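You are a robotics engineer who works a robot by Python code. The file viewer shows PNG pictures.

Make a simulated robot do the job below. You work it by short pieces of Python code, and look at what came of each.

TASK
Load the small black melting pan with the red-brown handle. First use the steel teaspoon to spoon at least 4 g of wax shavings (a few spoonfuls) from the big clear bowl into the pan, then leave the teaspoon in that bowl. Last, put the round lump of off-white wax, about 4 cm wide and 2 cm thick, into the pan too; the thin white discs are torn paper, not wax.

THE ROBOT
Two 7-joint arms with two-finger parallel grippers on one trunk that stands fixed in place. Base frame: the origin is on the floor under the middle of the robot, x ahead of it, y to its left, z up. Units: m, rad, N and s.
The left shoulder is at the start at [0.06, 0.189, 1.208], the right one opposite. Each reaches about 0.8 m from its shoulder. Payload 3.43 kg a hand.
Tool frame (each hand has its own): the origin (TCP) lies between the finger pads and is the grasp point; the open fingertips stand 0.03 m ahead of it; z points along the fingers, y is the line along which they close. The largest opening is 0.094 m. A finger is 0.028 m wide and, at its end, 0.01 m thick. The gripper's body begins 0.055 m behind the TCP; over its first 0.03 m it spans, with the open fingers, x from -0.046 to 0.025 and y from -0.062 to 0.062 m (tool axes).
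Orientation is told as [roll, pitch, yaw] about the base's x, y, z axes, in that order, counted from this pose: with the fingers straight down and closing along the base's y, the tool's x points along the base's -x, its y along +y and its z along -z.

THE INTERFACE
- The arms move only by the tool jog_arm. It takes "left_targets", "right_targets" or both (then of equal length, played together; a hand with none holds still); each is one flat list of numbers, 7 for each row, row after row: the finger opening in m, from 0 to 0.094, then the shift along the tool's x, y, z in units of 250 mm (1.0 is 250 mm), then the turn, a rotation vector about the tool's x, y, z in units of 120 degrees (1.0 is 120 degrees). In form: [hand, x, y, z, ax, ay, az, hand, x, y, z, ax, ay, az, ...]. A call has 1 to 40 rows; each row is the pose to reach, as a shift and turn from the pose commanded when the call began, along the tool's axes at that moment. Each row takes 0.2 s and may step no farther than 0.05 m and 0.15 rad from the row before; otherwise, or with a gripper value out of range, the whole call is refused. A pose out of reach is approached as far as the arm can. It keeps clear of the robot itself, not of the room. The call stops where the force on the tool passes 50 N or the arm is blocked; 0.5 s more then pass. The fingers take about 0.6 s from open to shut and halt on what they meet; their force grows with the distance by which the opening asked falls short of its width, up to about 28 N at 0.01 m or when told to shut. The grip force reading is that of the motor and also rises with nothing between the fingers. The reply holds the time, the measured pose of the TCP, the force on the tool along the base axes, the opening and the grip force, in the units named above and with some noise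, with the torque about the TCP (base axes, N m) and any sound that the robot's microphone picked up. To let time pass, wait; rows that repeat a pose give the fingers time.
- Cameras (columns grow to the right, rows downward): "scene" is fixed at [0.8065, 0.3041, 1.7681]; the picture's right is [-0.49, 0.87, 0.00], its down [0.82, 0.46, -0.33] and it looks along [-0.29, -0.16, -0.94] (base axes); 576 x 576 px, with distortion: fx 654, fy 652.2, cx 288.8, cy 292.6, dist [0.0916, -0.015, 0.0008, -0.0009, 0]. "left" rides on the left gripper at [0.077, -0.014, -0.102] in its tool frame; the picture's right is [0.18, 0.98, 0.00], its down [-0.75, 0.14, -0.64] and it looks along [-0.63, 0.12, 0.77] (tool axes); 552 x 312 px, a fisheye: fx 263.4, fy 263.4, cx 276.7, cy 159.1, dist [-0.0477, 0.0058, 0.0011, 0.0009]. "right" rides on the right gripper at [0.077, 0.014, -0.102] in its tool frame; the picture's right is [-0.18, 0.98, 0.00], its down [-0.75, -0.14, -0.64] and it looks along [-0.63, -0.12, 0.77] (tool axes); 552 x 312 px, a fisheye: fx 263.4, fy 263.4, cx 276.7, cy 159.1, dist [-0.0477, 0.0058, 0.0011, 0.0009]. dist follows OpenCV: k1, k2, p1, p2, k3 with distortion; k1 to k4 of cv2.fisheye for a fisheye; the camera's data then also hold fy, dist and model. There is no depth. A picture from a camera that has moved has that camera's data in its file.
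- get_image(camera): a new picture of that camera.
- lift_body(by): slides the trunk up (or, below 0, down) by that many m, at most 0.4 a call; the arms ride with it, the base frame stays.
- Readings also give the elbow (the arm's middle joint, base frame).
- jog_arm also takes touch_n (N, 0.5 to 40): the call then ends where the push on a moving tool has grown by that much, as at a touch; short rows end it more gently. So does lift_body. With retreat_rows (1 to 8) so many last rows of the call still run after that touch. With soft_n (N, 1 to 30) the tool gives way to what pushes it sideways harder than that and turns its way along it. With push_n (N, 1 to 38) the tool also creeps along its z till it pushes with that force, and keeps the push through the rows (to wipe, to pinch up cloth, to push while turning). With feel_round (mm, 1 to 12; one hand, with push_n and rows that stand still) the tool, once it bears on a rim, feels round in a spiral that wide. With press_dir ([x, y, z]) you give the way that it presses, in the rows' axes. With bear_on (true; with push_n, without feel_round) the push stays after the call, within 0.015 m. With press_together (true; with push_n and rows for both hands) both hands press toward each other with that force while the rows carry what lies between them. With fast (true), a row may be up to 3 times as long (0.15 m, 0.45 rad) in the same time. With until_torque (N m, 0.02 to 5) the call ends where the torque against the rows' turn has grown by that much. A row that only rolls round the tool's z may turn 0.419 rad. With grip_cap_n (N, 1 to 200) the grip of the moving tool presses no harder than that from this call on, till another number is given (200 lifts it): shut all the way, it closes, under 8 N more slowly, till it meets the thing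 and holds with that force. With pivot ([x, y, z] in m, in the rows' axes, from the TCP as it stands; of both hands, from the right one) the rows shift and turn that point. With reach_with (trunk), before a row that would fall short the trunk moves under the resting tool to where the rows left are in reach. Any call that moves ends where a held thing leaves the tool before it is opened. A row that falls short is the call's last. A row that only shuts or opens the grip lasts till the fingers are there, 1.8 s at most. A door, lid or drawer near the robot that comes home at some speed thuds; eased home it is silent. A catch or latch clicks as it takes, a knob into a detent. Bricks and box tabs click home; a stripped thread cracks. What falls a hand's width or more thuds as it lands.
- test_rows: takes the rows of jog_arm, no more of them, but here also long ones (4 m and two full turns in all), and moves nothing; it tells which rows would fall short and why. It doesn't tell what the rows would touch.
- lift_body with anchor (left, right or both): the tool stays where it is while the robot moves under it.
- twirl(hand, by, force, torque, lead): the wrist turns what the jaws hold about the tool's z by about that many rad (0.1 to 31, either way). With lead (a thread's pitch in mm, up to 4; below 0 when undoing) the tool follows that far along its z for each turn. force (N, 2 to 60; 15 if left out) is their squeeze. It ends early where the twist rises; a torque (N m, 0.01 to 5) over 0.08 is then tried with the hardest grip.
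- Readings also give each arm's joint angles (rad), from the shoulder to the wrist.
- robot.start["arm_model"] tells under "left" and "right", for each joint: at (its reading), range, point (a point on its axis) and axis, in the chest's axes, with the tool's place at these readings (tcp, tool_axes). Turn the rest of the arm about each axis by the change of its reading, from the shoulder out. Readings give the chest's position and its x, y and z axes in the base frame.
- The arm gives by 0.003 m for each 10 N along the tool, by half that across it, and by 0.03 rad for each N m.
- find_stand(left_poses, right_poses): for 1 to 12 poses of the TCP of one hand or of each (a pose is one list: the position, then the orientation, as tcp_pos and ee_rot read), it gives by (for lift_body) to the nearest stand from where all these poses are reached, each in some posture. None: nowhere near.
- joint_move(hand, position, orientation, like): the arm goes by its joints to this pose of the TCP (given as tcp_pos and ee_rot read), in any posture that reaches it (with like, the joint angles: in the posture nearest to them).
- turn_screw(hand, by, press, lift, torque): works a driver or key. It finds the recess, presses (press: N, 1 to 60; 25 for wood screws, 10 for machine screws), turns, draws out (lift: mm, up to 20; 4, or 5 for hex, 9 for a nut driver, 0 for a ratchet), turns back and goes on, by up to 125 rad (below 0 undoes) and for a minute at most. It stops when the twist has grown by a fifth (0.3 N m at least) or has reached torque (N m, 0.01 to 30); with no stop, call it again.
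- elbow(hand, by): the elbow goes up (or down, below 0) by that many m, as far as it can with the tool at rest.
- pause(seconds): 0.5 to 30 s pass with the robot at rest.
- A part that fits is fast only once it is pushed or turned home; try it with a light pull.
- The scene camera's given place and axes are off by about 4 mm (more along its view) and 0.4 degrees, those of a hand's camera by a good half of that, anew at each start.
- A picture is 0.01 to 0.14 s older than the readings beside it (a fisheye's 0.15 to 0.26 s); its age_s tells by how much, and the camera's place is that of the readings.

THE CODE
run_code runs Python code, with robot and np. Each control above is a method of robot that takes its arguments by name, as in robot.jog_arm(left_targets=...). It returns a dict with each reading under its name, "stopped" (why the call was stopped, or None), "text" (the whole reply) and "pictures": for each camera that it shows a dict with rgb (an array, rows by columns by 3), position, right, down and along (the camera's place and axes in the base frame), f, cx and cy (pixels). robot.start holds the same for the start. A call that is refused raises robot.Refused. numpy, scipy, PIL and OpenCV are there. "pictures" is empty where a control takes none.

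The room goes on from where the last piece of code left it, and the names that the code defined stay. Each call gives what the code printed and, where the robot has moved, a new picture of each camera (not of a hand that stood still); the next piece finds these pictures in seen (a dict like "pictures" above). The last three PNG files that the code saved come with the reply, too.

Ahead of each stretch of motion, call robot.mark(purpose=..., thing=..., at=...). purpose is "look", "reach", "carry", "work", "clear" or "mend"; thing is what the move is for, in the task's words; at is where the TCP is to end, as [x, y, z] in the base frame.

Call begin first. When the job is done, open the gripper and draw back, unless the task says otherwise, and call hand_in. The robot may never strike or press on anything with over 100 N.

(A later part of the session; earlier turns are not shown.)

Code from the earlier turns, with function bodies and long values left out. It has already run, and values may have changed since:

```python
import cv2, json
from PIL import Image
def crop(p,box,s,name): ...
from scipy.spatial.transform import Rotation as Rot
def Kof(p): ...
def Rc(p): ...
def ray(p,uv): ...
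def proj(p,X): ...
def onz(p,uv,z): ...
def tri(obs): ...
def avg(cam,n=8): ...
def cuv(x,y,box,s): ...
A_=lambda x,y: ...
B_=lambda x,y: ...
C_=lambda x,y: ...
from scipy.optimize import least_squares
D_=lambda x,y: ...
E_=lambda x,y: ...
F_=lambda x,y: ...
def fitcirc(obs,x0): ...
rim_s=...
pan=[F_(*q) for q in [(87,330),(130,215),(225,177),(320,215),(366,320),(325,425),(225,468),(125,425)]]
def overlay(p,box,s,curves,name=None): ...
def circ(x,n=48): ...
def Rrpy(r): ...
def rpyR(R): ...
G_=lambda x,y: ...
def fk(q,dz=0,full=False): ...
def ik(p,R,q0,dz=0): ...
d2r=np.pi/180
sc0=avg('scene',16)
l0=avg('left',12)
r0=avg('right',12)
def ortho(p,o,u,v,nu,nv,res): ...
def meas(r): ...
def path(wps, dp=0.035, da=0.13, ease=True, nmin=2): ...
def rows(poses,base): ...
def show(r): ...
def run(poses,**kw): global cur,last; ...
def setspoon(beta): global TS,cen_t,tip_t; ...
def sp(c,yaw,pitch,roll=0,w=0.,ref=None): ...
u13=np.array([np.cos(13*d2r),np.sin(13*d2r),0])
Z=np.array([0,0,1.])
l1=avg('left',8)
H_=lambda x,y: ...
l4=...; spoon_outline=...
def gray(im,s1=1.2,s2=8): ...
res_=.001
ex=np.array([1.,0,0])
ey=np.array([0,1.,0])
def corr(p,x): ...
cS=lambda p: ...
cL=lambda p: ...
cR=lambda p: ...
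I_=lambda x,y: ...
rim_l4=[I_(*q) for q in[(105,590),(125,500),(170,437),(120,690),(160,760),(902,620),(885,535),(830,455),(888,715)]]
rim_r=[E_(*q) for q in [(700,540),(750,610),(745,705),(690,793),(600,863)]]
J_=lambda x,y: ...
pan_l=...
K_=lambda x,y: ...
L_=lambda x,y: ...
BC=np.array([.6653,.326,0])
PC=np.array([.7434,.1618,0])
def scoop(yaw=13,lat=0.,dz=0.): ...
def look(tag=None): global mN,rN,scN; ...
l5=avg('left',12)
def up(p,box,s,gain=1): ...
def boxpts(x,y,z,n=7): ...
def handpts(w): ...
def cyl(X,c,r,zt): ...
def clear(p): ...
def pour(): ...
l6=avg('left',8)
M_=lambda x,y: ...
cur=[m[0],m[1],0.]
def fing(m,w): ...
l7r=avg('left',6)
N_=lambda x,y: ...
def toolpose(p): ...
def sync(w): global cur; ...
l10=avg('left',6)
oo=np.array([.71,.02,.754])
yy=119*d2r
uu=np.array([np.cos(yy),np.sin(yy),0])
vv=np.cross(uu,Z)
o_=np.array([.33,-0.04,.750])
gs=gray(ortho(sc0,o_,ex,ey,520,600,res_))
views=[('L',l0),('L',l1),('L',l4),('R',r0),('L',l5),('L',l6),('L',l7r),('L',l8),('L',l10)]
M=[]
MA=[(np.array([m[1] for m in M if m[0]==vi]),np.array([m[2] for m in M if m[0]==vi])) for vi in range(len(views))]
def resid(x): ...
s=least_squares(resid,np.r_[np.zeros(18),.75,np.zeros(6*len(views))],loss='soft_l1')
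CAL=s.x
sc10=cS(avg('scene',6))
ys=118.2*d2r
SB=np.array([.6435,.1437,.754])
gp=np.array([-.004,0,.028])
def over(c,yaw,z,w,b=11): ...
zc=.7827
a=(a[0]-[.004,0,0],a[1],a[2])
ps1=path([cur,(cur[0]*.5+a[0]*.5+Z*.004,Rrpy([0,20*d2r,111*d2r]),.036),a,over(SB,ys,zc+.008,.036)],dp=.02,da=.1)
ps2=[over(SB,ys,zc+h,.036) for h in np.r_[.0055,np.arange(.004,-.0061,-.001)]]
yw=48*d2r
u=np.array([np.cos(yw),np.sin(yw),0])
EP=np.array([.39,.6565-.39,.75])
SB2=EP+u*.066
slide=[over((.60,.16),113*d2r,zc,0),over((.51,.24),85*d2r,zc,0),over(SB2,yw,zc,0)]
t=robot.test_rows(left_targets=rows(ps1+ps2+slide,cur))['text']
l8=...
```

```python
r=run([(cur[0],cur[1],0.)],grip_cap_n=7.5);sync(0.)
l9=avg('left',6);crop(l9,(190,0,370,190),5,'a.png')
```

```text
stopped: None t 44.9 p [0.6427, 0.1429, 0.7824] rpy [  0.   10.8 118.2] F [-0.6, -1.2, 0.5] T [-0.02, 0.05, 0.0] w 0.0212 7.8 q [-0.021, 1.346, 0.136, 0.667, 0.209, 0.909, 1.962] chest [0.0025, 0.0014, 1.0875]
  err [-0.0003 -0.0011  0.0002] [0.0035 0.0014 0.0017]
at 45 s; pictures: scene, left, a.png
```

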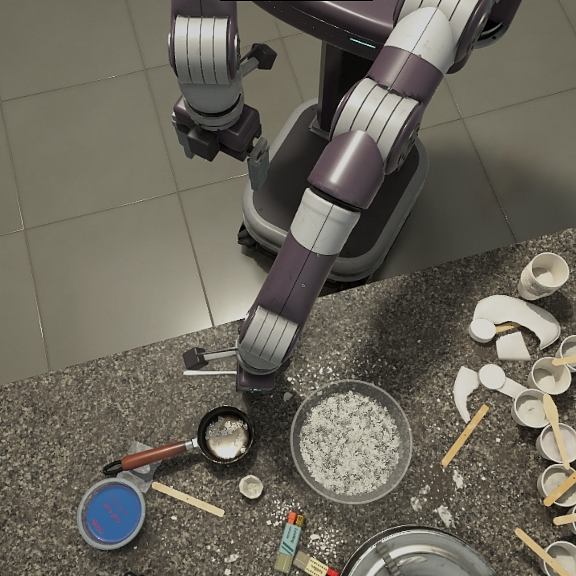

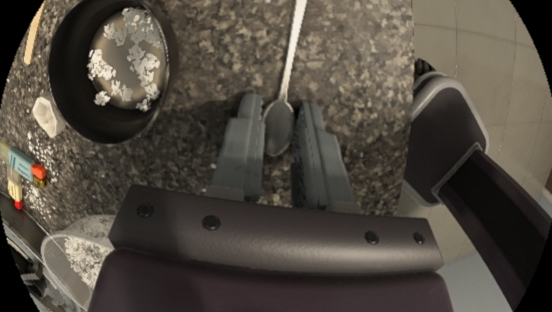

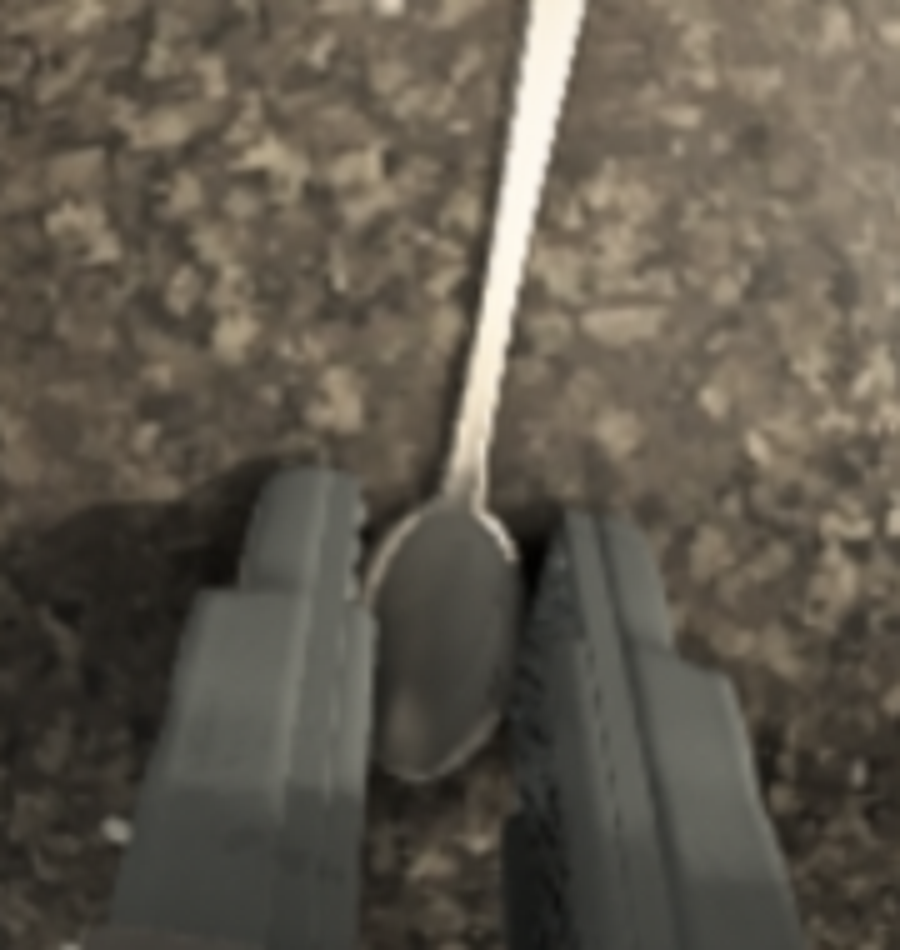

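```python
zc=.7830
slide=[over((.60,.162),114*d2r,zc,0),over((.51,.25),92*d2r,zc,0),over(SB2+[.03,-.015,0],66*d2r,zc,0)]
ps=path([(cur[0]+Z*.0006,cur[1],0.)]+slide,dp=.011,da=.07);print(len(ps))
robot.mark(purpose='mend',thing='steel teaspoon',at=list(map(float,over(SB2,yw,zc,0)[0])))
r=run(ps)
l10=avg('left',6);sc10=cS(avg('scene',4))
edge=np.array([[x,.6565-x,.75] for x in np.linspace(.33,.48,16)])
overlay(cL(l10),(190,0,370,190),5,[edge],'a.png')
```

```text
24
stopped: None t 50.1 p [0.4638, 0.3016, 0.7835] rpy [ 0.2 11.2 66. ] F [-0.3, -0.5, 0.1] T [-0.03, 0.0, 0.04] w 0.0212 8.6 q [0.34, 0.794, 0.564, 1.244, 0.22, 0.688, 0.63] chest [0.0021, 0.002, 1.0875]
  err [-0.0009 -0.0002  0.0005] [-0.0021  0.0052 -0.0007]
at 50 s; pictures: scene, left, a.png
```

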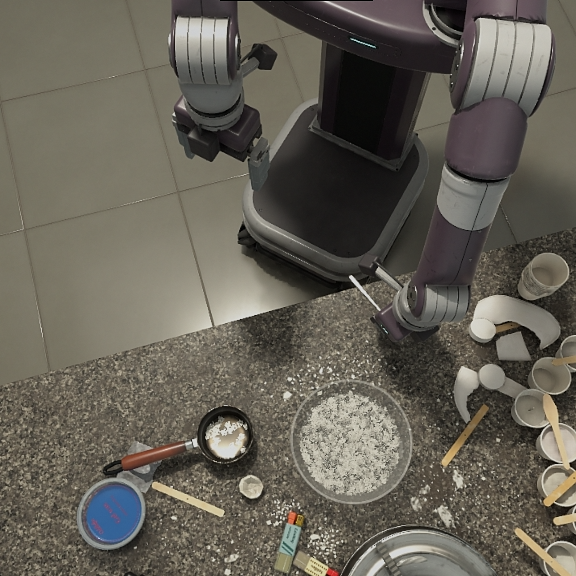

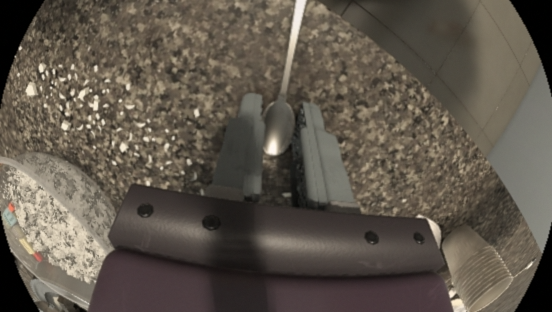

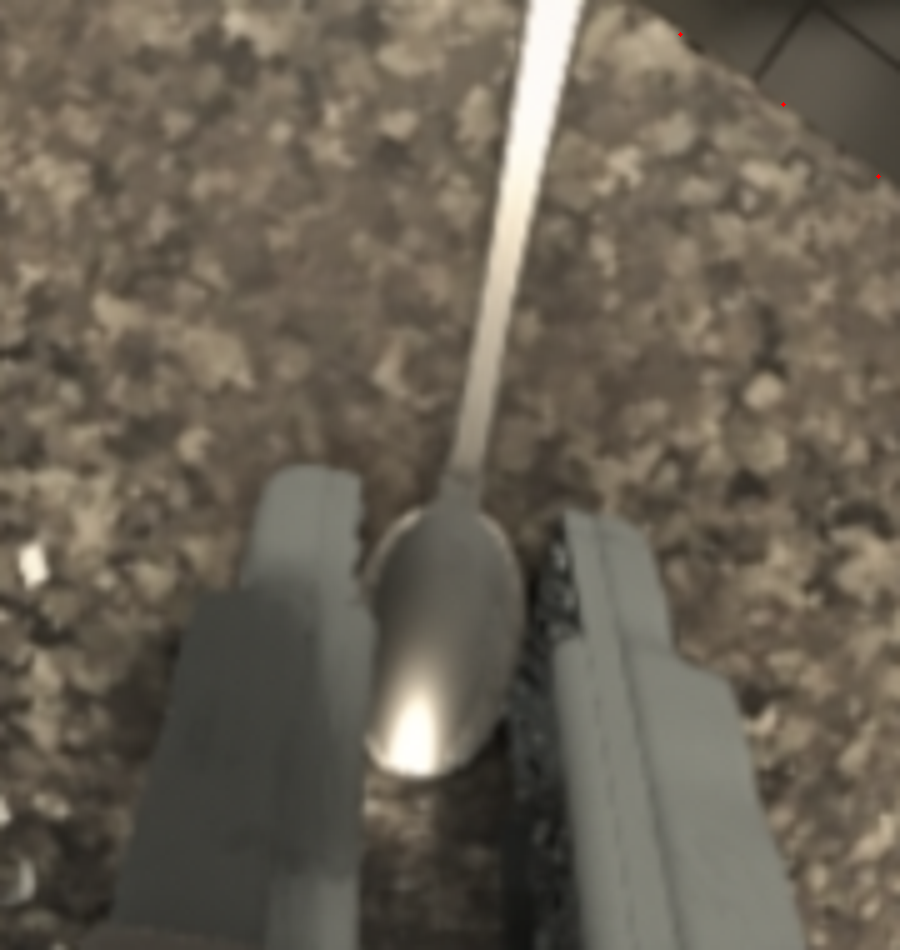

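```python
fin=over(SB2,yw,.7822,0)
ps=path([cur,fin],dp=.011,da=.07)
r=run(ps+[(fin[0],fin[1],.034)])
l11=avg('left',6);sc11=cS(avg('scene',6));r11=cR(avg('right',6))
overlay(cL(l11),(190,0,370,190),5,[edge],'a.png');overlay(sc11,(340,245,440,345),9,[edge],'b.png')
```

```text
stopped: None t 51.9 p [0.4345, 0.3175, 0.782] rpy [ 0.1 10.7 47.9] F [1.7, -1.3, 2.7] T [-0.04, -0.06, -0.04] w 0.0343 0.7 q [0.374, 0.744, 0.604, 1.302, 0.134, 0.663, 0.349] chest [0.0019, 0.0017, 1.0875]
  err [-0.0006  0.0009 -0.0002] [ 0.0044 -0.0026 -0.0019]
at 52 s; pictures: scene, left, a.png, b.png
```

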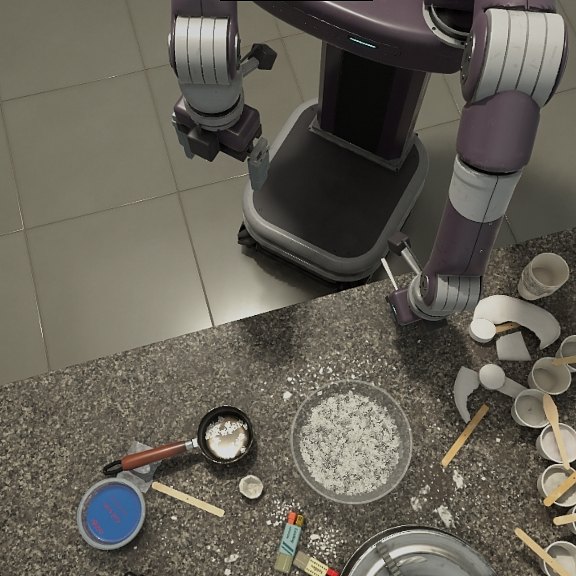

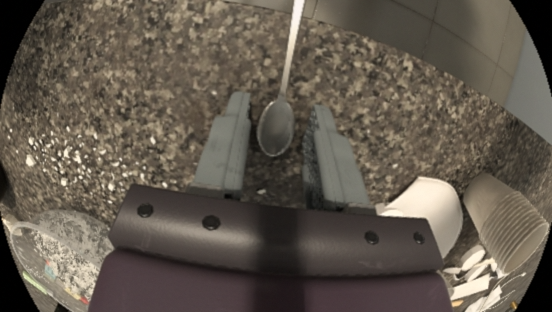

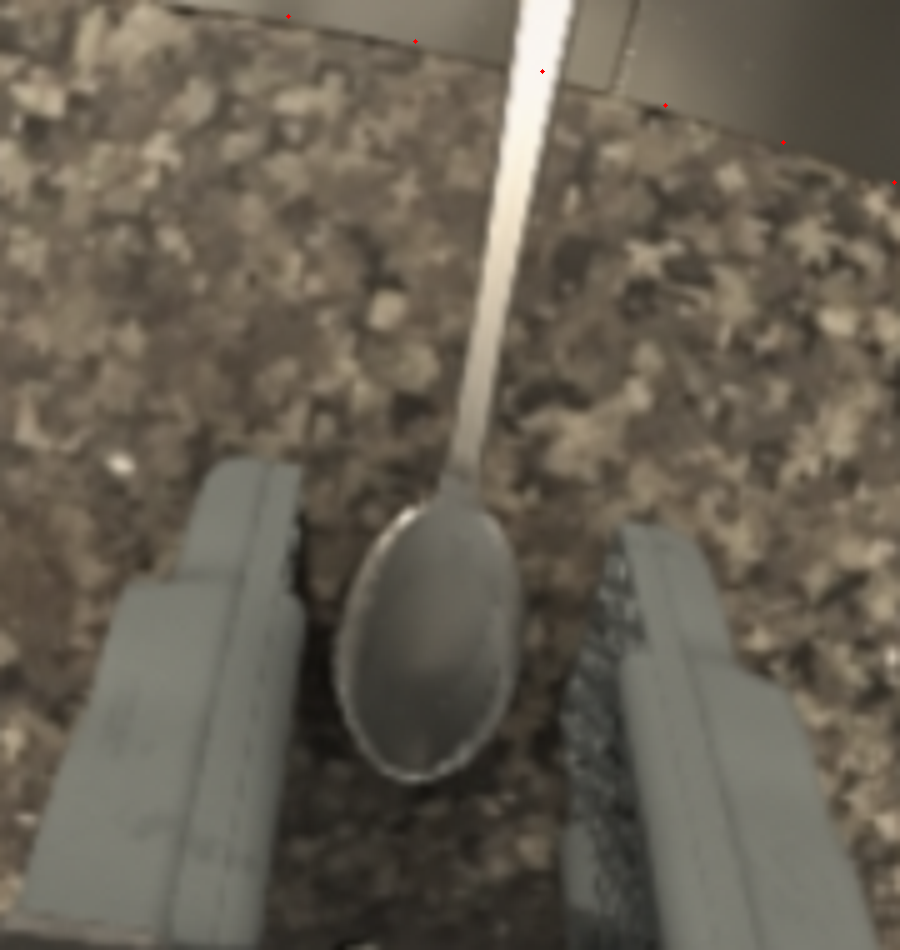

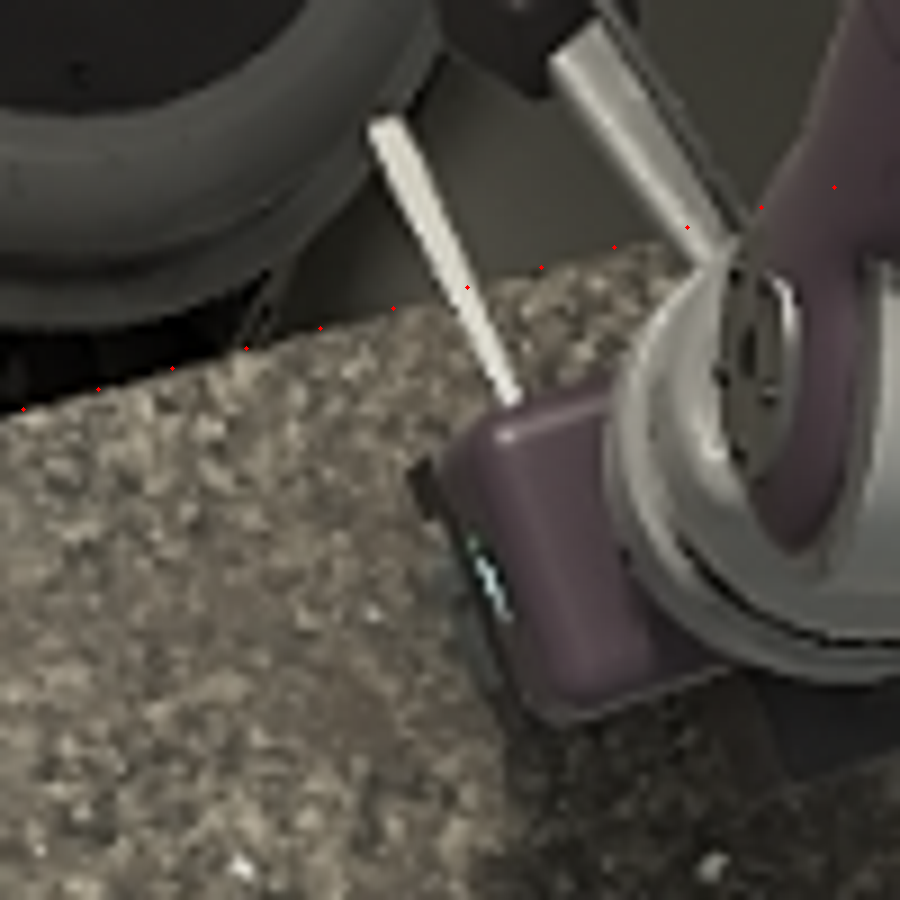

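```python
O_=lambda x,y:cuv(x,y,(340,245),9);P_=lambda x,y:cuv(x,y,(190,0),5)
a=onz(sc11,O_(381,119),.751);b=onz(sc11,O_(512,400),.7535);print(a,b,np.arctan2(*(b-a)[1::-1])/d2r)
c=onz(cL(l11),P_(546,0),.752);d=onz(cL(l11),P_(458,490),.7545);e=onz(cL(l11),P_(412,780),.756);print(c,d,e,np.arctan2(*(e-c)[1::-1])/d2r)
E3=np.array([a[0],a[1],.7505]);y3=48*d2r;u=np.array([np.cos(y3),np.sin(y3),0])
print('overhang',(.6565-E3[0]-E3[1])/(u[0]+u[1]))
cornerS=np.array([.014,0,.03])
BETA=40
Rg=Rrpy([0,-BETA*d2r,y3]);pg=E3+u*.0135-Z*.0145-Rg@cornerS
def tabledist(p):
    X=p[0]+handpts(p[2])@p[1].T
    return np.hypot(np.maximum((.6565-X[:,0]-X[:,1])*.7071,0),np.maximum(X[:,2]-.75,0)).min()
print(pg,tabledist((pg,Rg,.02)))
sync(.034)
pre=(pg-Rg[:,2]*.02+Z*.012,Rg,.026)
ps=path([cur,(cur[0]+Z*.022-u*.004,cur[1],.034),(E3+u*.03+Z*.062,Rrpy([0,-22*d2r,y3]),.028),pre],dp=.02,da=.11)
print([round(tabledist(p),3) for p in ps])
setspoon((BETA-3)*d2r);cen_t=Rg.T@(E3+u*.103+Z*.005-pg);print(cen_t,TS.T@(cen_t-cornerS))
T=[(pg+Z*.1,Rg,0),sp(BC-u13*.012+Z*.80,13,40),sp(BC+u13*.015+Z*.777,13,36),sp(BC+u13*.04+Z*.779,13,19),sp(BC+u13*.035+Z*.84,13,0),sp(PC+Z*.82,3,0),sp(PC+Z*.80,14,28,-35),sp(PC+Z*.80,22,36,-62)]
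print(robot.test_rows(left_targets=rows(ps+[(pg,Rg,.026)]+T,cur))['text'])
for t in T: print(ik(t[0],t[1],np.array([.2,1.,.4,.8,.3,.6,0]),-.12))
```

```text
[0.3681 0.2382 0.751 ] [0.4072 0.2832 0.7535] 49.02417524632064
[0.3856 0.2596 0.752 ] [0.4231 0.3027 0.7545] [0.4467 0.3308 0.756 ] 49.33397533334658
overhang 0.03558628941466907
[0.3714 0.2419 0.768 ] 0.0032635243913287323
[np.float64(0.008), np.float64(0.023), np.float64(0.027), np.float64(0.029), np.float64(0.03), np.float64(0.03), np.float64(0.03), np.float64(0.031), np.float64(0.031), np.float64(0.031), np.float64(0.032)]
[-0.0671 -0.      0.0726] [ 0.0904 -0.      0.0148]
left hand would fall short: row 14, 15, 19 (row 14: joint 6 at its end (1 is at the shoulder); short by 0.012 m and 0.052 rad; another posture of the arm reaches the last pose; with reach_with the robot looks for a place from which the rows are in reach)
(array([-0.1966, -0.2842,  1.4421,  1.6809, -1.7234,  0.5934,  2.665 ]), np.float64(3.305786592679239e-05), np.float64(0.0003640652805447869))
(array([ 0.2225,  1.1855, -0.2134,  1.2256,  0.0002,  0.9299,  0.0043]), np.float64(0.006600828465519988), np.float64(0.06633806365940631))
(array([ 0.2225,  1.3014, -0.212 ,  1.0705, -0.0002,  0.9299,  0.0044]), np.float64(0.0035947518226474165), np.float64(0.034331667216398715))
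(array([ 0.2221,  0.9147,  0.4853,  0.9072, -0.0031,  0.5201,  0.0072]), np.float64(1.5517018985292035e-06), np.float64(1.9532946770097737e-05))
(array([ 0.2212,  0.5871,  0.7652,  1.1696,  0.1342, -0.0262, -0.1297]), np.float64(6.2333264745874896e-06), np.float64(6.164938585295902e-05))
(array([-0.0823,  0.6091,  1.1469,  0.5433, -0.3856,  0.2164,  0.4851]), np.float64(1.2927127494929744e-05), np.float64(0.00019176425925975174))
(array([0.0813, 1.0238, 0.3935, 0.7633, 0.6597, 0.7452, 0.0542]), np.float64(2.1896799732179798e-07), np.float64(1.2401647883646855e-05))
(array([ 0.1444,  0.9152,  0.6487,  0.7312,  1.2454,  0.7158, -0.0188]), np.float64(4.887492668989976e-06), np.float64(5.613896070012339e-05))
at 52 s; pictures: scene
```

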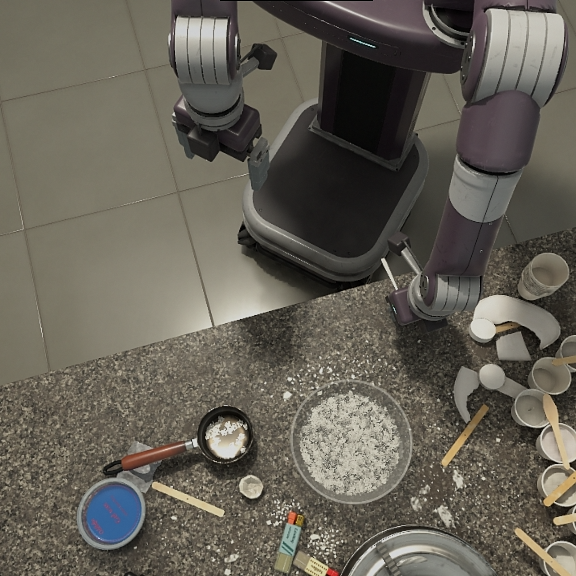

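```python
BETA=45;y3=49*d2r;u=np.array([np.cos(y3),np.sin(y3),0]);E3=np.array([.3678,.2385,.7505])
Rg=Rrpy([0,-BETA*d2r,y3]);pg=E3+u*.0145-Z*.015-Rg@cornerS;print(tabledist((pg,Rg,.022)))
pre=(pg-u*.006+Z*.024,Rg,.026)
ps=path([cur,(cur[0]+Z*.022-u*.004,cur[1],.034),(E3+u*.03+Z*.062,Rrpy([0,-22*d2r,y3]),.028),pre],dp=.02,da=.11)
setspoon((BETA-1)*d2r);cen_t=Rg.T@(E3+u*.103+Z*.005-pg)
T=path([(pg,Rg,0),(pg+Z*.05+u*.01,Rg,0),sp(BC-u13*.05+Z*.85,13,36)])+[sp(BC-u13*.012+Z*.80,13,38),sp(BC+u13*.015+Z*.777,13,35),sp(BC+u13*.04+Z*.779,13,19),sp(BC+u13*.035+Z*.84,13,0),sp(PC+Z*.82,3,0),sp(PC+Z*.80,14,28,-35),sp(PC+Z*.80,22,36,-62)]
t=robot.test_rows(left_targets=rows(ps+[(pg,Rg,.026)]+T,cur))['text'];print(len(ps),len(T),t)
t=robot.test_rows(left_targets=rows(ps+[(pg,Rg,.026)],cur))['text'];print(t)
```

```text
0.0036371375547330073
12 18 left hand would fall short: row 30 (row 30: the arm can't take that pose from this posture; short by 0.019 m and 0.541 rad; another posture of the arm reaches the last pose; with reach_with the robot looks for a place from which the rows are in reach)
every row is in reach
at 52 s; pictures: scene
```

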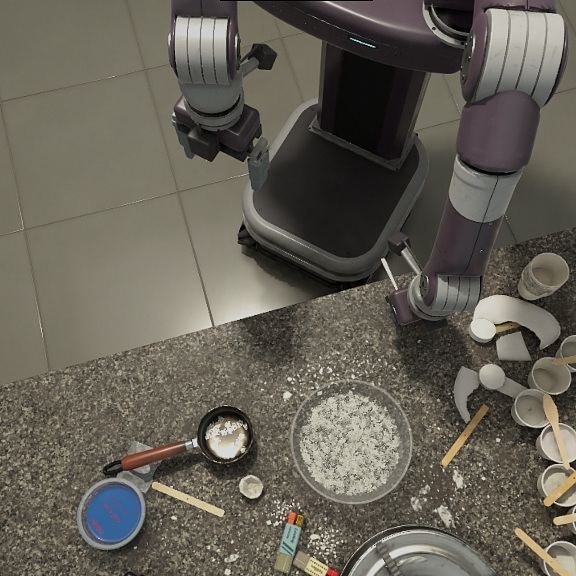

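```python
T=[(pg+Z*.05+u*.01,Rg,0),sp(BC-u13*.05+Z*.85,13,36),sp(BC+u13*.015+Z*.777,13,35),sp(BC+u13*.04+Z*.779,13,19),sp(BC+u13*.035+Z*.85,13,0)]
for yv in(-2,3):
    Pp=path([T[-1],sp(PC+Z*.82,yv,0),sp(PC+Z*.81,yv,14,-6),sp(PC+Z*.802,10,28,-35),sp(PC+Z*.80,20,36,-62)],dp=.04,da=.13,ease=False)
    print(len(Pp),robot.test_rows(left_targets=rows(ps+[(pg,Rg,.026)]+T+Pp,cur))['text'])
```

```text
16 left hand would fall short: row 24 (row 24: the arm can't take that pose from this posture; short by 0.006 m and 0.087 rad; another posture of the arm reaches the last pose; with reach_with the robot looks for a place from which the rows are in reach)
16 every row is in reach
at 52 s; pictures: scene
```

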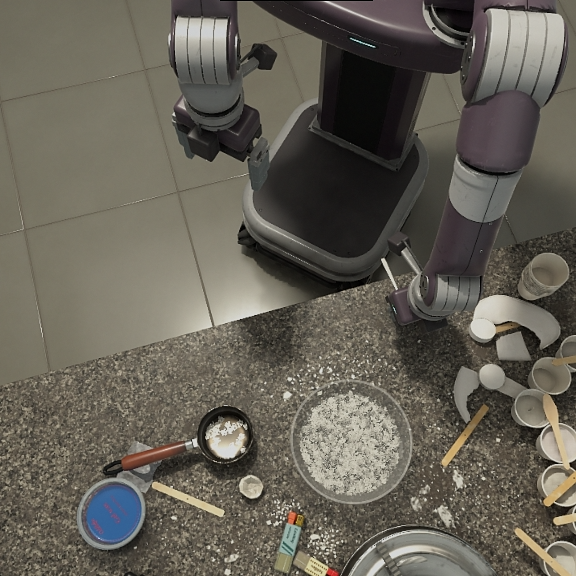

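```python
BETA=42;Rg=Rrpy([0,-BETA*d2r,y3]);pg=E3+u*.0135-Z*.0148-Rg@cornerS;print(tabledist((pg,Rg,.022)))
pre=(pg-u*.005+Z*.022,Rg,.026)
ps=path([cur,(cur[0]+Z*.022-u*.004,cur[1],.034),(E3+u*.03+Z*.062,Rrpy([0,-22*d2r,y3]),.030),pre],dp=.02,da=.11)
ps=[(p,R,.034 if i<4 else .026) for i,(p,R,w) in enumerate(ps)]
robot.mark(purpose='mend',thing='steel teaspoon',at=list(map(float,pg)))
r=run(ps)
l12=avg('left',6);sc12=cS(avg('scene',6));tp=toolpose(l12);print(tp[0],cur[0])
line=E3+np.outer(np.linspace(0,.12,13),u+Z*.045)
overlay(cL(l12),(200,40,360,180),6,[edge,line,fing(tp,.026),fing((pg,Rg),.026)],'a.png');overlay(sc12,(340,235,440,335),9,[edge,line,fing(tp,.026),fing((pg,Rg),.026)],'b.png')
```

```text
0.0034562935983401253
stopped: None t 55.4 p [0.3645, 0.2371, 0.7873] rpy [ -0.3 -41.5  49.2] F [-0.5, 0.0, -1.2] T [0.03, -0.02, -0.02] w 0.0253 0.1 q [-0.241, -0.047, 1.67, 1.381, -1.897, 0.672, 2.95] chest [0.0014, 0.0008, 1.0897]
  err [-0.0025 -0.0005 -0.0021] [-0.009   0.0019 -0.0002]
[0.3658 0.2369 0.7892] [0.367  0.2376 0.7894]
at 55 s; pictures: scene, left, a.png, b.png
```

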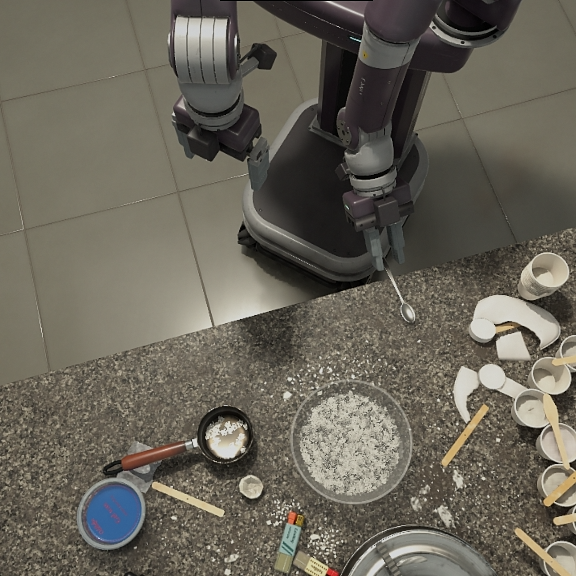

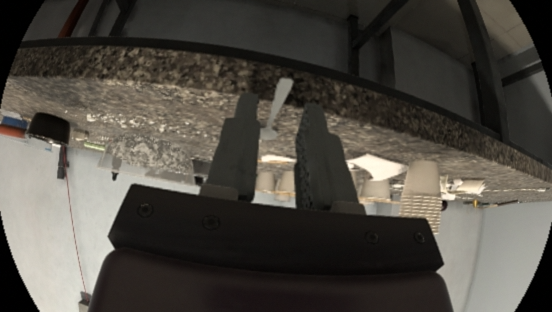

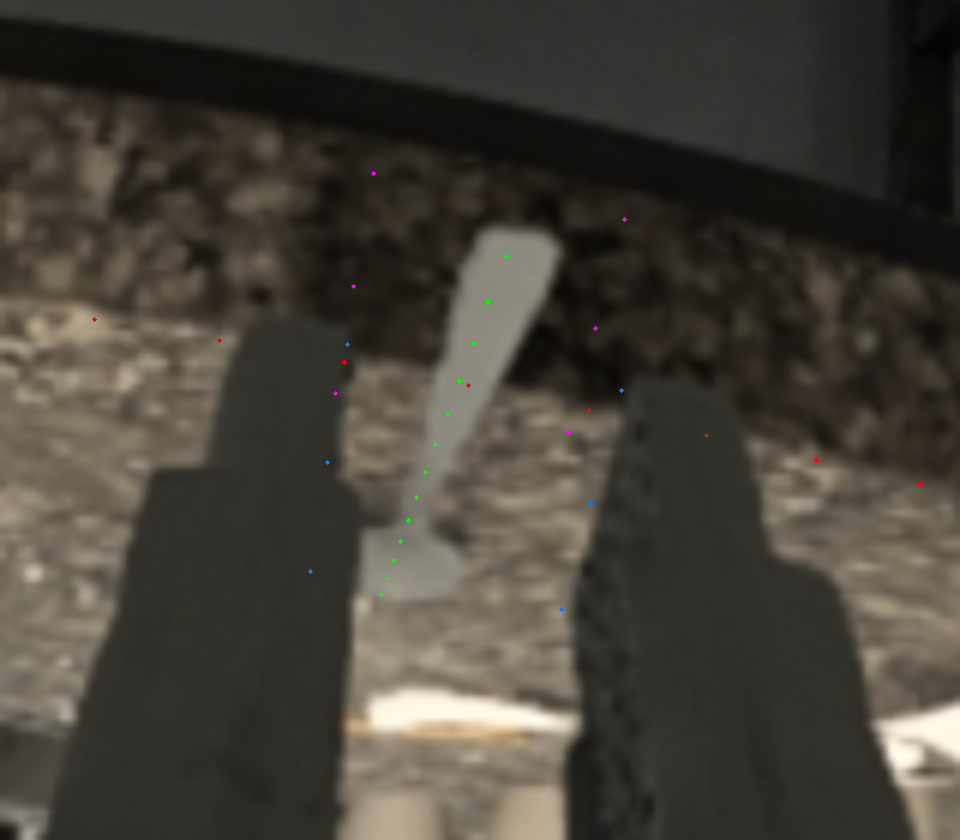

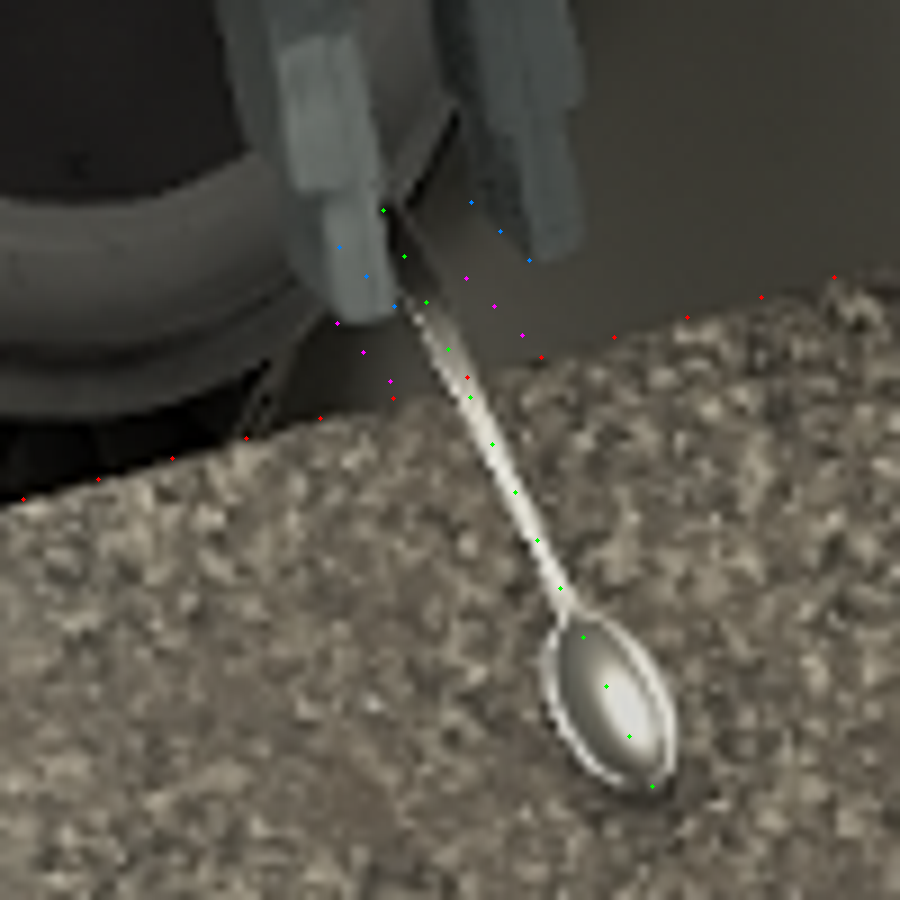

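```python
cur=[tp[0],tp[1],.026]
vv=np.cross(Z,u);pg2=pg+vv*.0003
ps=path([cur,(pg2,Rg,.026)],dp=.009);ps=[(p,R,.026) for p,R,w in ps]
t=robot.test_rows(left_targets=rows(ps,cur))['text'];print(t)
if t.startswith('every'):
    r=run(ps)
    r=run([(cur[0],cur[1],0.)],grip_cap_n=15)
    l13=avg('left',6);sc13=cS(avg('scene',6));tp=toolpose(l13);print(tp[0],cur[0])
    overlay(cL(l13),(200,40,360,180),6,[edge,line],'a.png');overlay(sc13,(340,235,440,335),9,[edge,line,fing(tp,.006)],'b.png')
```

```text
every row is in reach
stopped: None t 56.8 p [0.3685, 0.2437, 0.7654] rpy [  0.3 -42.1  48.9] F [0.5, 0.3, -0.3] T [0.0, -0.02, 0.02] w 0.0253 0.0 q [-0.223, 0.096, 1.649, 1.307, -1.965, 0.696, 3.014] chest [0.0006, 0.0008, 1.0886]
  err [-0.0016  0.0021 -0.002 ] [0.0032 0.0022 0.0021]
stopped: None t 58.1 p [0.3687, 0.2432, 0.7657] rpy [  0.2 -42.4  48.8] F [-0.2, 0.0, -0.5] T [-0.02, 0.02, 0.02] w 0.0072 23.9 q [-0.227, 0.096, 1.651, 1.306, -1.963, 0.702, 3.016] chest [0.0006, 0.0008, 1.0886]
  err [-0.0014  0.0016 -0.0017] [ 0.0072 -0.0023 -0.0005]
[0.3704 0.2418 0.7661] [0.3701 0.2416 0.7674]
at 58 s; pictures: scene, left, a.png, b.png
```

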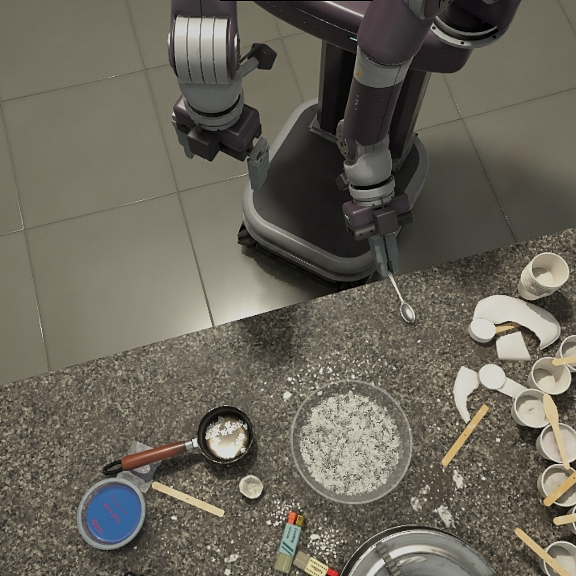

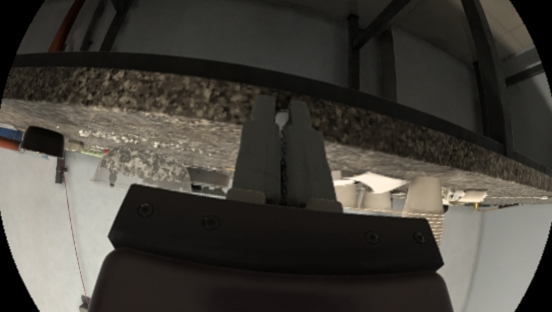

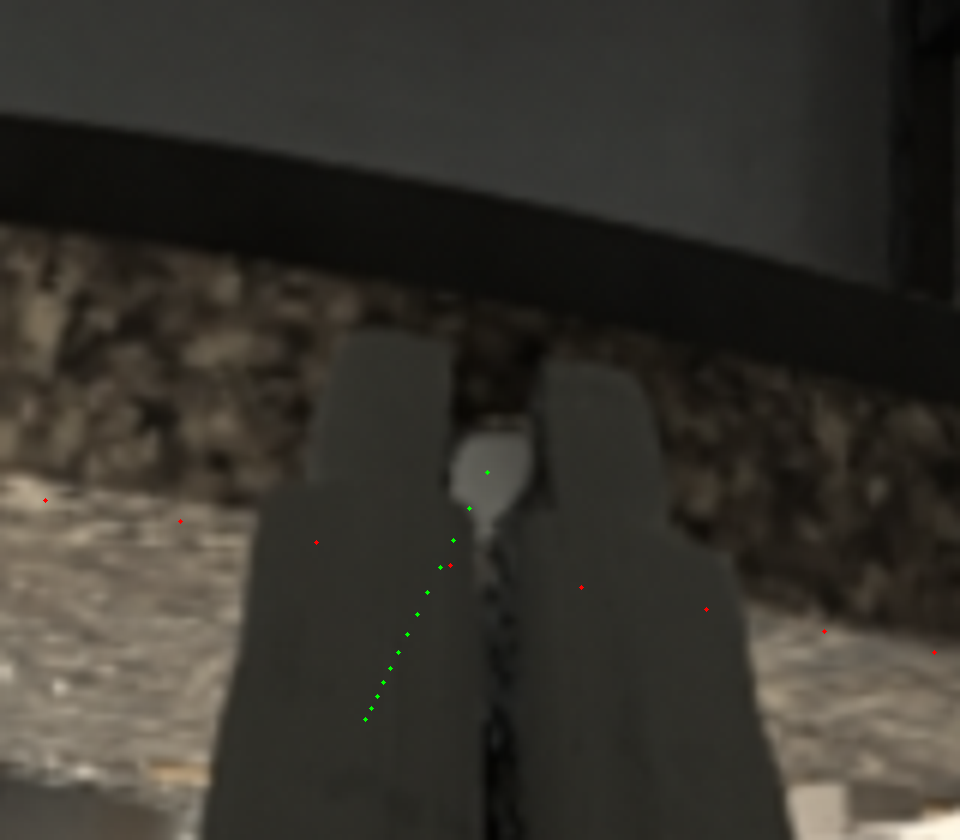

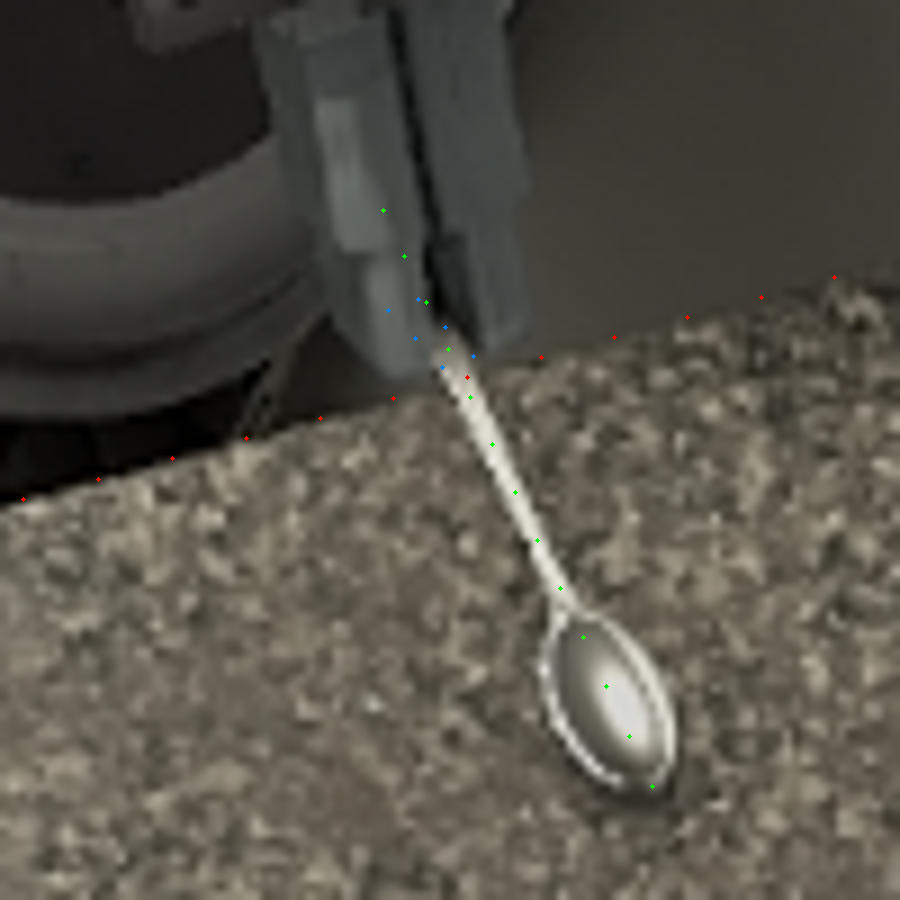

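```python
cur=[tp[0],tp[1],0.]
Rs=Rot.from_euler('xyz',[-7*d2r,-1*d2r,y3]).as_matrix();TS=tp[1].T@Rs
cen_t=tp[1].T@(E3+u*.103+Z*.0045-tp[0]);print(cen_t,TS.T@(cen_t-cornerS))
def wall(X):
    # distance to the bowl wall (profile) and height over the wax
    rr=np.hypot(X[:,0]-BC[0],X[:,1]-BC[1]);pr=np.array([[0,.754],[.045,.754],[.058,.765],[.071,.784],[.083,.811],[.087,.811]])
    t=np.linspace(0,5,200);P=np.c_[np.interp(t,range(6),pr[:,0]),np.interp(t,range(6),pr[:,1])]
    return np.hypot(rr[:,None]-P[:,0],X[:,2][:,None]-P[:,1]).min()
X=onz(sc10,[F_(*q) for q in [(558,340),(850,50),(1158,370),(865,669)]],.8105);print(X);BC=np.array([.6652,.3256,0]);PC=np.array([.743,.1618,0])
def scoop(yaw=13,lat=0.,dz=0.):
    u=np.array([np.cos(yaw*d2r),np.sin(yaw*d2r),0]);v=np.cross(Z,u)
    W=[(-.014,.798,37),(.010,.781+dz,35),(.029,.774+dz,29),(.037,.779+dz*.7,21),(.037,.794,12),(.035,.820,2),(.033,.838,0)]
    return [sp(BC+u*s+v*lat+Z*z,yaw,pt) for s,z,pt in W]
for p in path(scoop(),dp=.008,da=.06,ease=False):
    H=p[0]+handpts(.007)@p[1].T;print(p[0]+p[1]@cen_t,round(wall(H),4),round(wall(spoon_outline(p)),4),round(H[:,2].min(),4))
e0=sp(BC-u13*.04+Z*.83,13,34)
ps=path([cur,(cur[0]+Z*.032+u*.004,Rrpy([0,-40*d2r,47*d2r]),0.),(np.array([.45,.268,.86]),Rrpy([0,-25*d2r,27*d2r]),0.),e0],dp=.02,da=.1)
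print([round(wall(spoon_outline(p)),3) for p in ps],[round(spoon_outline(p)[:,2].min(),3) for p in ps],[round(tabledist((p[0],p[1],.007)),3) for p in ps[:4]])
print(robot.test_rows(left_targets=rows(ps+scoop(),cur))['text'])
```

```text
[-0.0657 -0.0003  0.0747] [ 0.0894 -0.0026  0.0187]
[[0.704  0.2506 0.8105]
 [0.59   0.2855 0.8105]
 [0.6293 0.4023 0.8105]
 [0.7403 0.3661 0.8105]]
[0.6582 0.324  0.7937] 0.0197 0.0286 0.8303
[0.6647 0.3255 0.7892] 0.014 0.0246 0.825
[0.6709 0.3269 0.7844] 0.009 0.02 0.8194
[0.6775 0.3284 0.7801] 0.0094 0.016 0.8135
[0.6851 0.3302 0.7771] 0.013 0.0136 0.8074
[0.6924 0.3319 0.7743] 0.0159 0.0096 0.8007
[0.6964 0.3328 0.7747] 0.0163 0.0077 0.7959
[0.6997 0.3336 0.7767] 0.017 0.0075 0.7925
[0.7021 0.3341 0.7814] 0.0173 0.0085 0.7918
[0.7022 0.3341 0.7869] 0.0155 0.0119 0.7919
[0.7013 0.3339 0.7928] 0.0133 0.0156 0.7924
[0.7009 0.3338 0.7997] 0.0121 0.0146 0.7938
[0.7001 0.3337 0.8086] 0.0122 0.0144 0.7972
[0.6994 0.3335 0.8186] 0.0141 0.0152 0.8019
[0.6981 0.3332 0.8286] 0.0187 0.0191 0.8095
[0.6974 0.333  0.838 ] 0.0234 0.0253 0.8175
[np.float64(0.137), np.float64(0.131), np.float64(0.121), np.float64(0.105), np.float64(0.087), np.float64(0.069), np.float64(0.051), np.float64(0.033), np.float64(0.018), np.float64(0.008), np.float64(0.012), np.float64(0.02), np.float64(0.029), np.float64(0.036), np.float64(0.039)] [np.float64(0.756), np.float64(0.771), np.float64(0.787), np.float64(0.796), np.float64(0.802), np.float64(0.807), np.float64(0.811), np.float64(0.815), np.float64(0.817), np.float64(0.819), np.float64(0.821), np.float64(0.821), np.float64(0.821), np.float64(0.821), np.float64(0.82)] [np.float64(0.008), np.float64(0.017), np.float64(0.029), np.float64(0.039)]
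every row is in reach
at 58 s; pictures: scene
```

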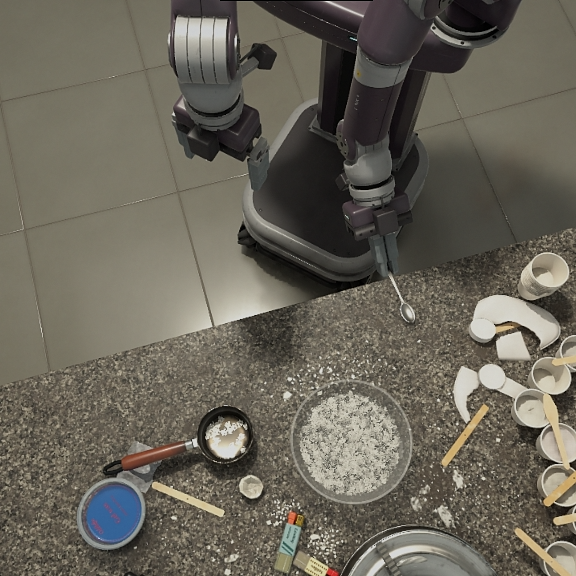

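```python
e0=sp(BC-u13*.04+Z*.835,13,34)
ps=path([cur,(cur[0]+Z*.032+u*.004,Rrpy([0,-40*d2r,47*d2r]),0.),(np.array([.46,.272,.885]),Rrpy([3*d2r,-25*d2r,25*d2r]),0.),e0],dp=.02,da=.1)
print(min(wall(spoon_outline(p)) for p in ps))
t=robot.test_rows(left_targets=rows(ps+scoop(),cur))['text'];print(t)
hist=[l13]
def look():
    global scN,rN,mN,lN
    scN=cS(avg('scene',8));rN=cR(avg('right',6));lN=avg('left',8);mN=toolpose(lN);hist.append(lN)
    print('pose err',mN[0]-cur[0],Rot.from_matrix(mN[1]@cur[1].T).as_rotvec())
    c=mN[0]+mN[1]@cen_t;a=proj(scN,c).astype(int);b=proj(rN,c).astype(int)
    crop(scN,(180,370,420,520),5,'a.png')
    Image.fromarray(np.hstack([overlay(scN,(a[0]-25,a[1]-25,a[0]+25,a[1]+25),10,[spoon_outline(mN)]),overlay(rN,(b[0]-25,b[1]-25,b[0]+25,b[1]+25),10,[spoon_outline(mN)])]+[up(p,(268,90,298,140),10,90/p['rgb'][100:130,262:274].mean()) for p in(hist[0],lN)])).save('b.png')
if t.startswith('every'):
    robot.mark(purpose='carry',thing='steel teaspoon',at=list(map(float,e0[0])))
    r=run(ps);look()
```

```text
0.026130418355986475
every row is in reach
stopped: None t 61.7 p [0.5542, 0.3006, 0.8998] rpy [ 5.8 -6.8  8.3] F [0.3, -0.7, 0.1] T [-0.02, 0.01, 0.05] w 0.0064 22.0 q [0.182, 0.998, -0.272, 1.641, -0.161, 0.654, 0.093] chest [0.0021, 0.0006, 1.0909]
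  err [ 0.0004  0.0021 -0.001 ] [-0.0032  0.0024  0.0003]
pose err [ 0.0002 -0.001  -0.0015] [-0.0025  0.0015  0.0009]
at 62 s; pictures: scene, left, a.png, b.png
```

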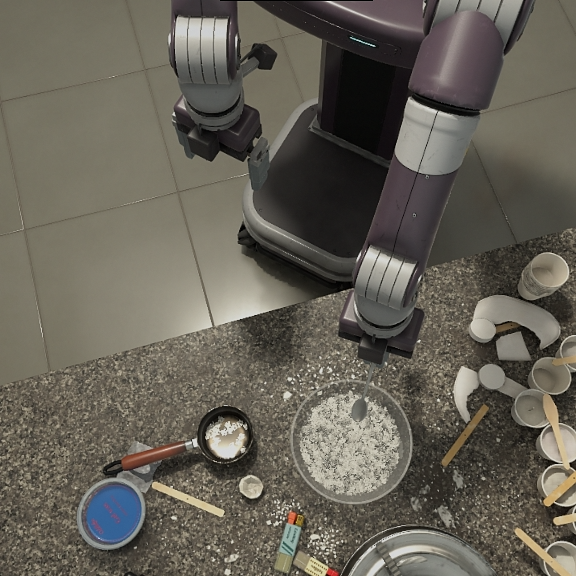

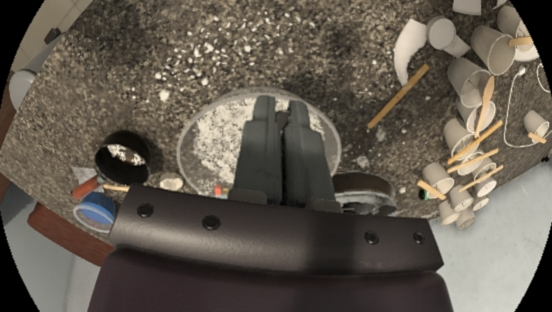

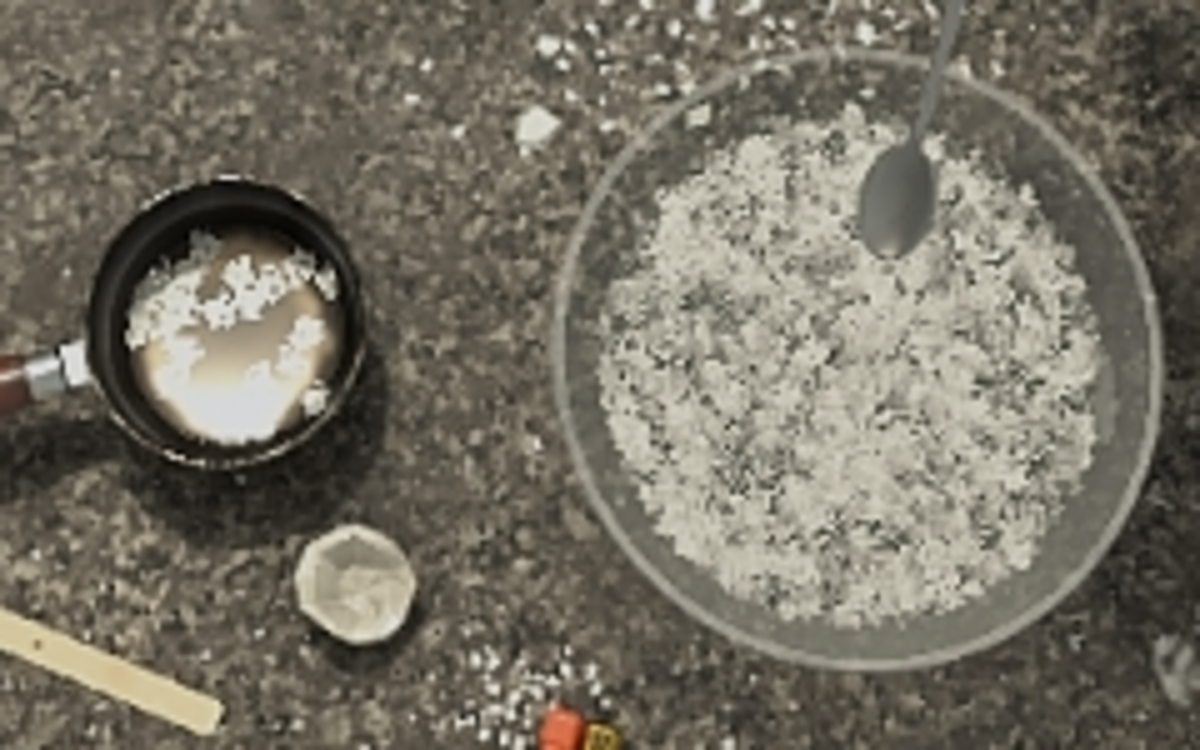

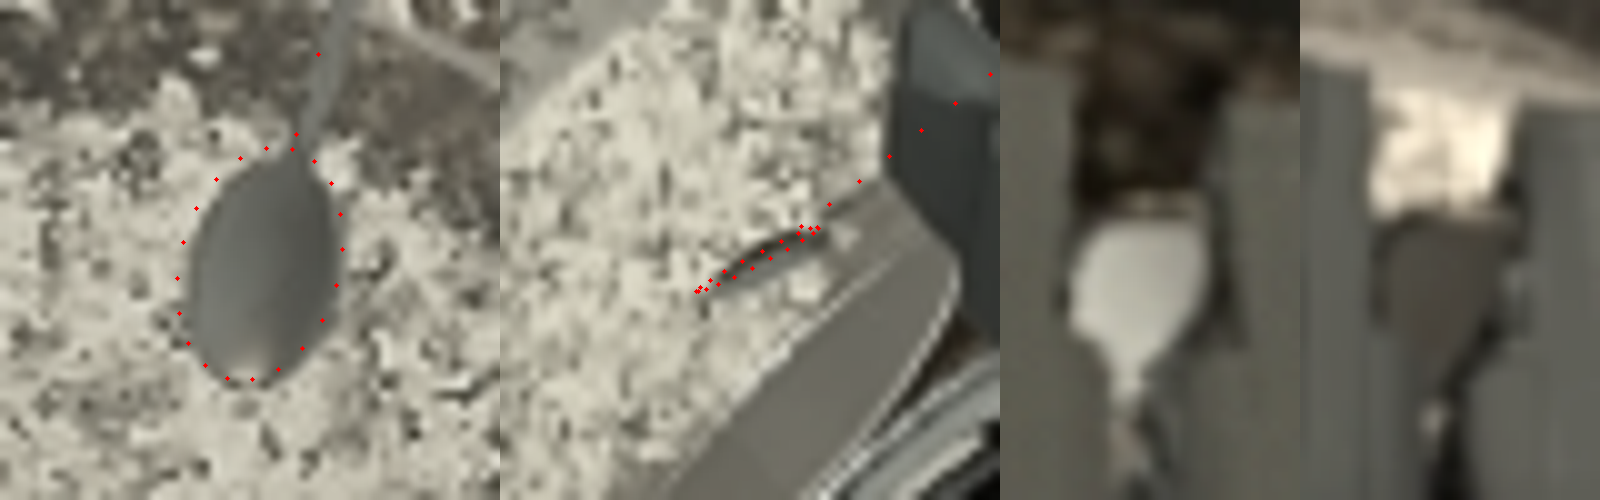

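```python
TS=TS@Rot.from_euler('x',3*d2r).as_matrix()
cur=[mN[0],mN[1],0.]
W=scoop()
ps=path([cur,W[0]],dp=.012,ease=False)+path(W,dp=.007,da=.05,ease=False);print(len(ps))
t=robot.test_rows(left_targets=rows(ps,cur))['text'];print(t)
if t.startswith('every'):
    robot.mark(purpose='work',thing='wax shavings in the big clear bowl',at=list(map(float,W[-1][0])))
    r=run(ps);look()
```

```text
23
every row is in reach
stopped: None t 66.5 p [0.6016, 0.3135, 0.85] rpy [  6.  -40.9   9.2] F [0.4, -0.3, -0.5] T [-0.01, 0.0, -0.04] w 0.007 23.9 q [0.197, 0.396, 1.278, 0.749, -1.578, 0.08, 1.552] chest [0.0017, 0.0006, 1.0909]
  err [ 0.0002  0.0033 -0.0008] [0.0056 0.0042 0.0016]
pose err [ 0.0019  0.003  -0.0002] [0.0052 0.0047 0.0016]
at 67 s; pictures: scene, left, a.png, b.png
```

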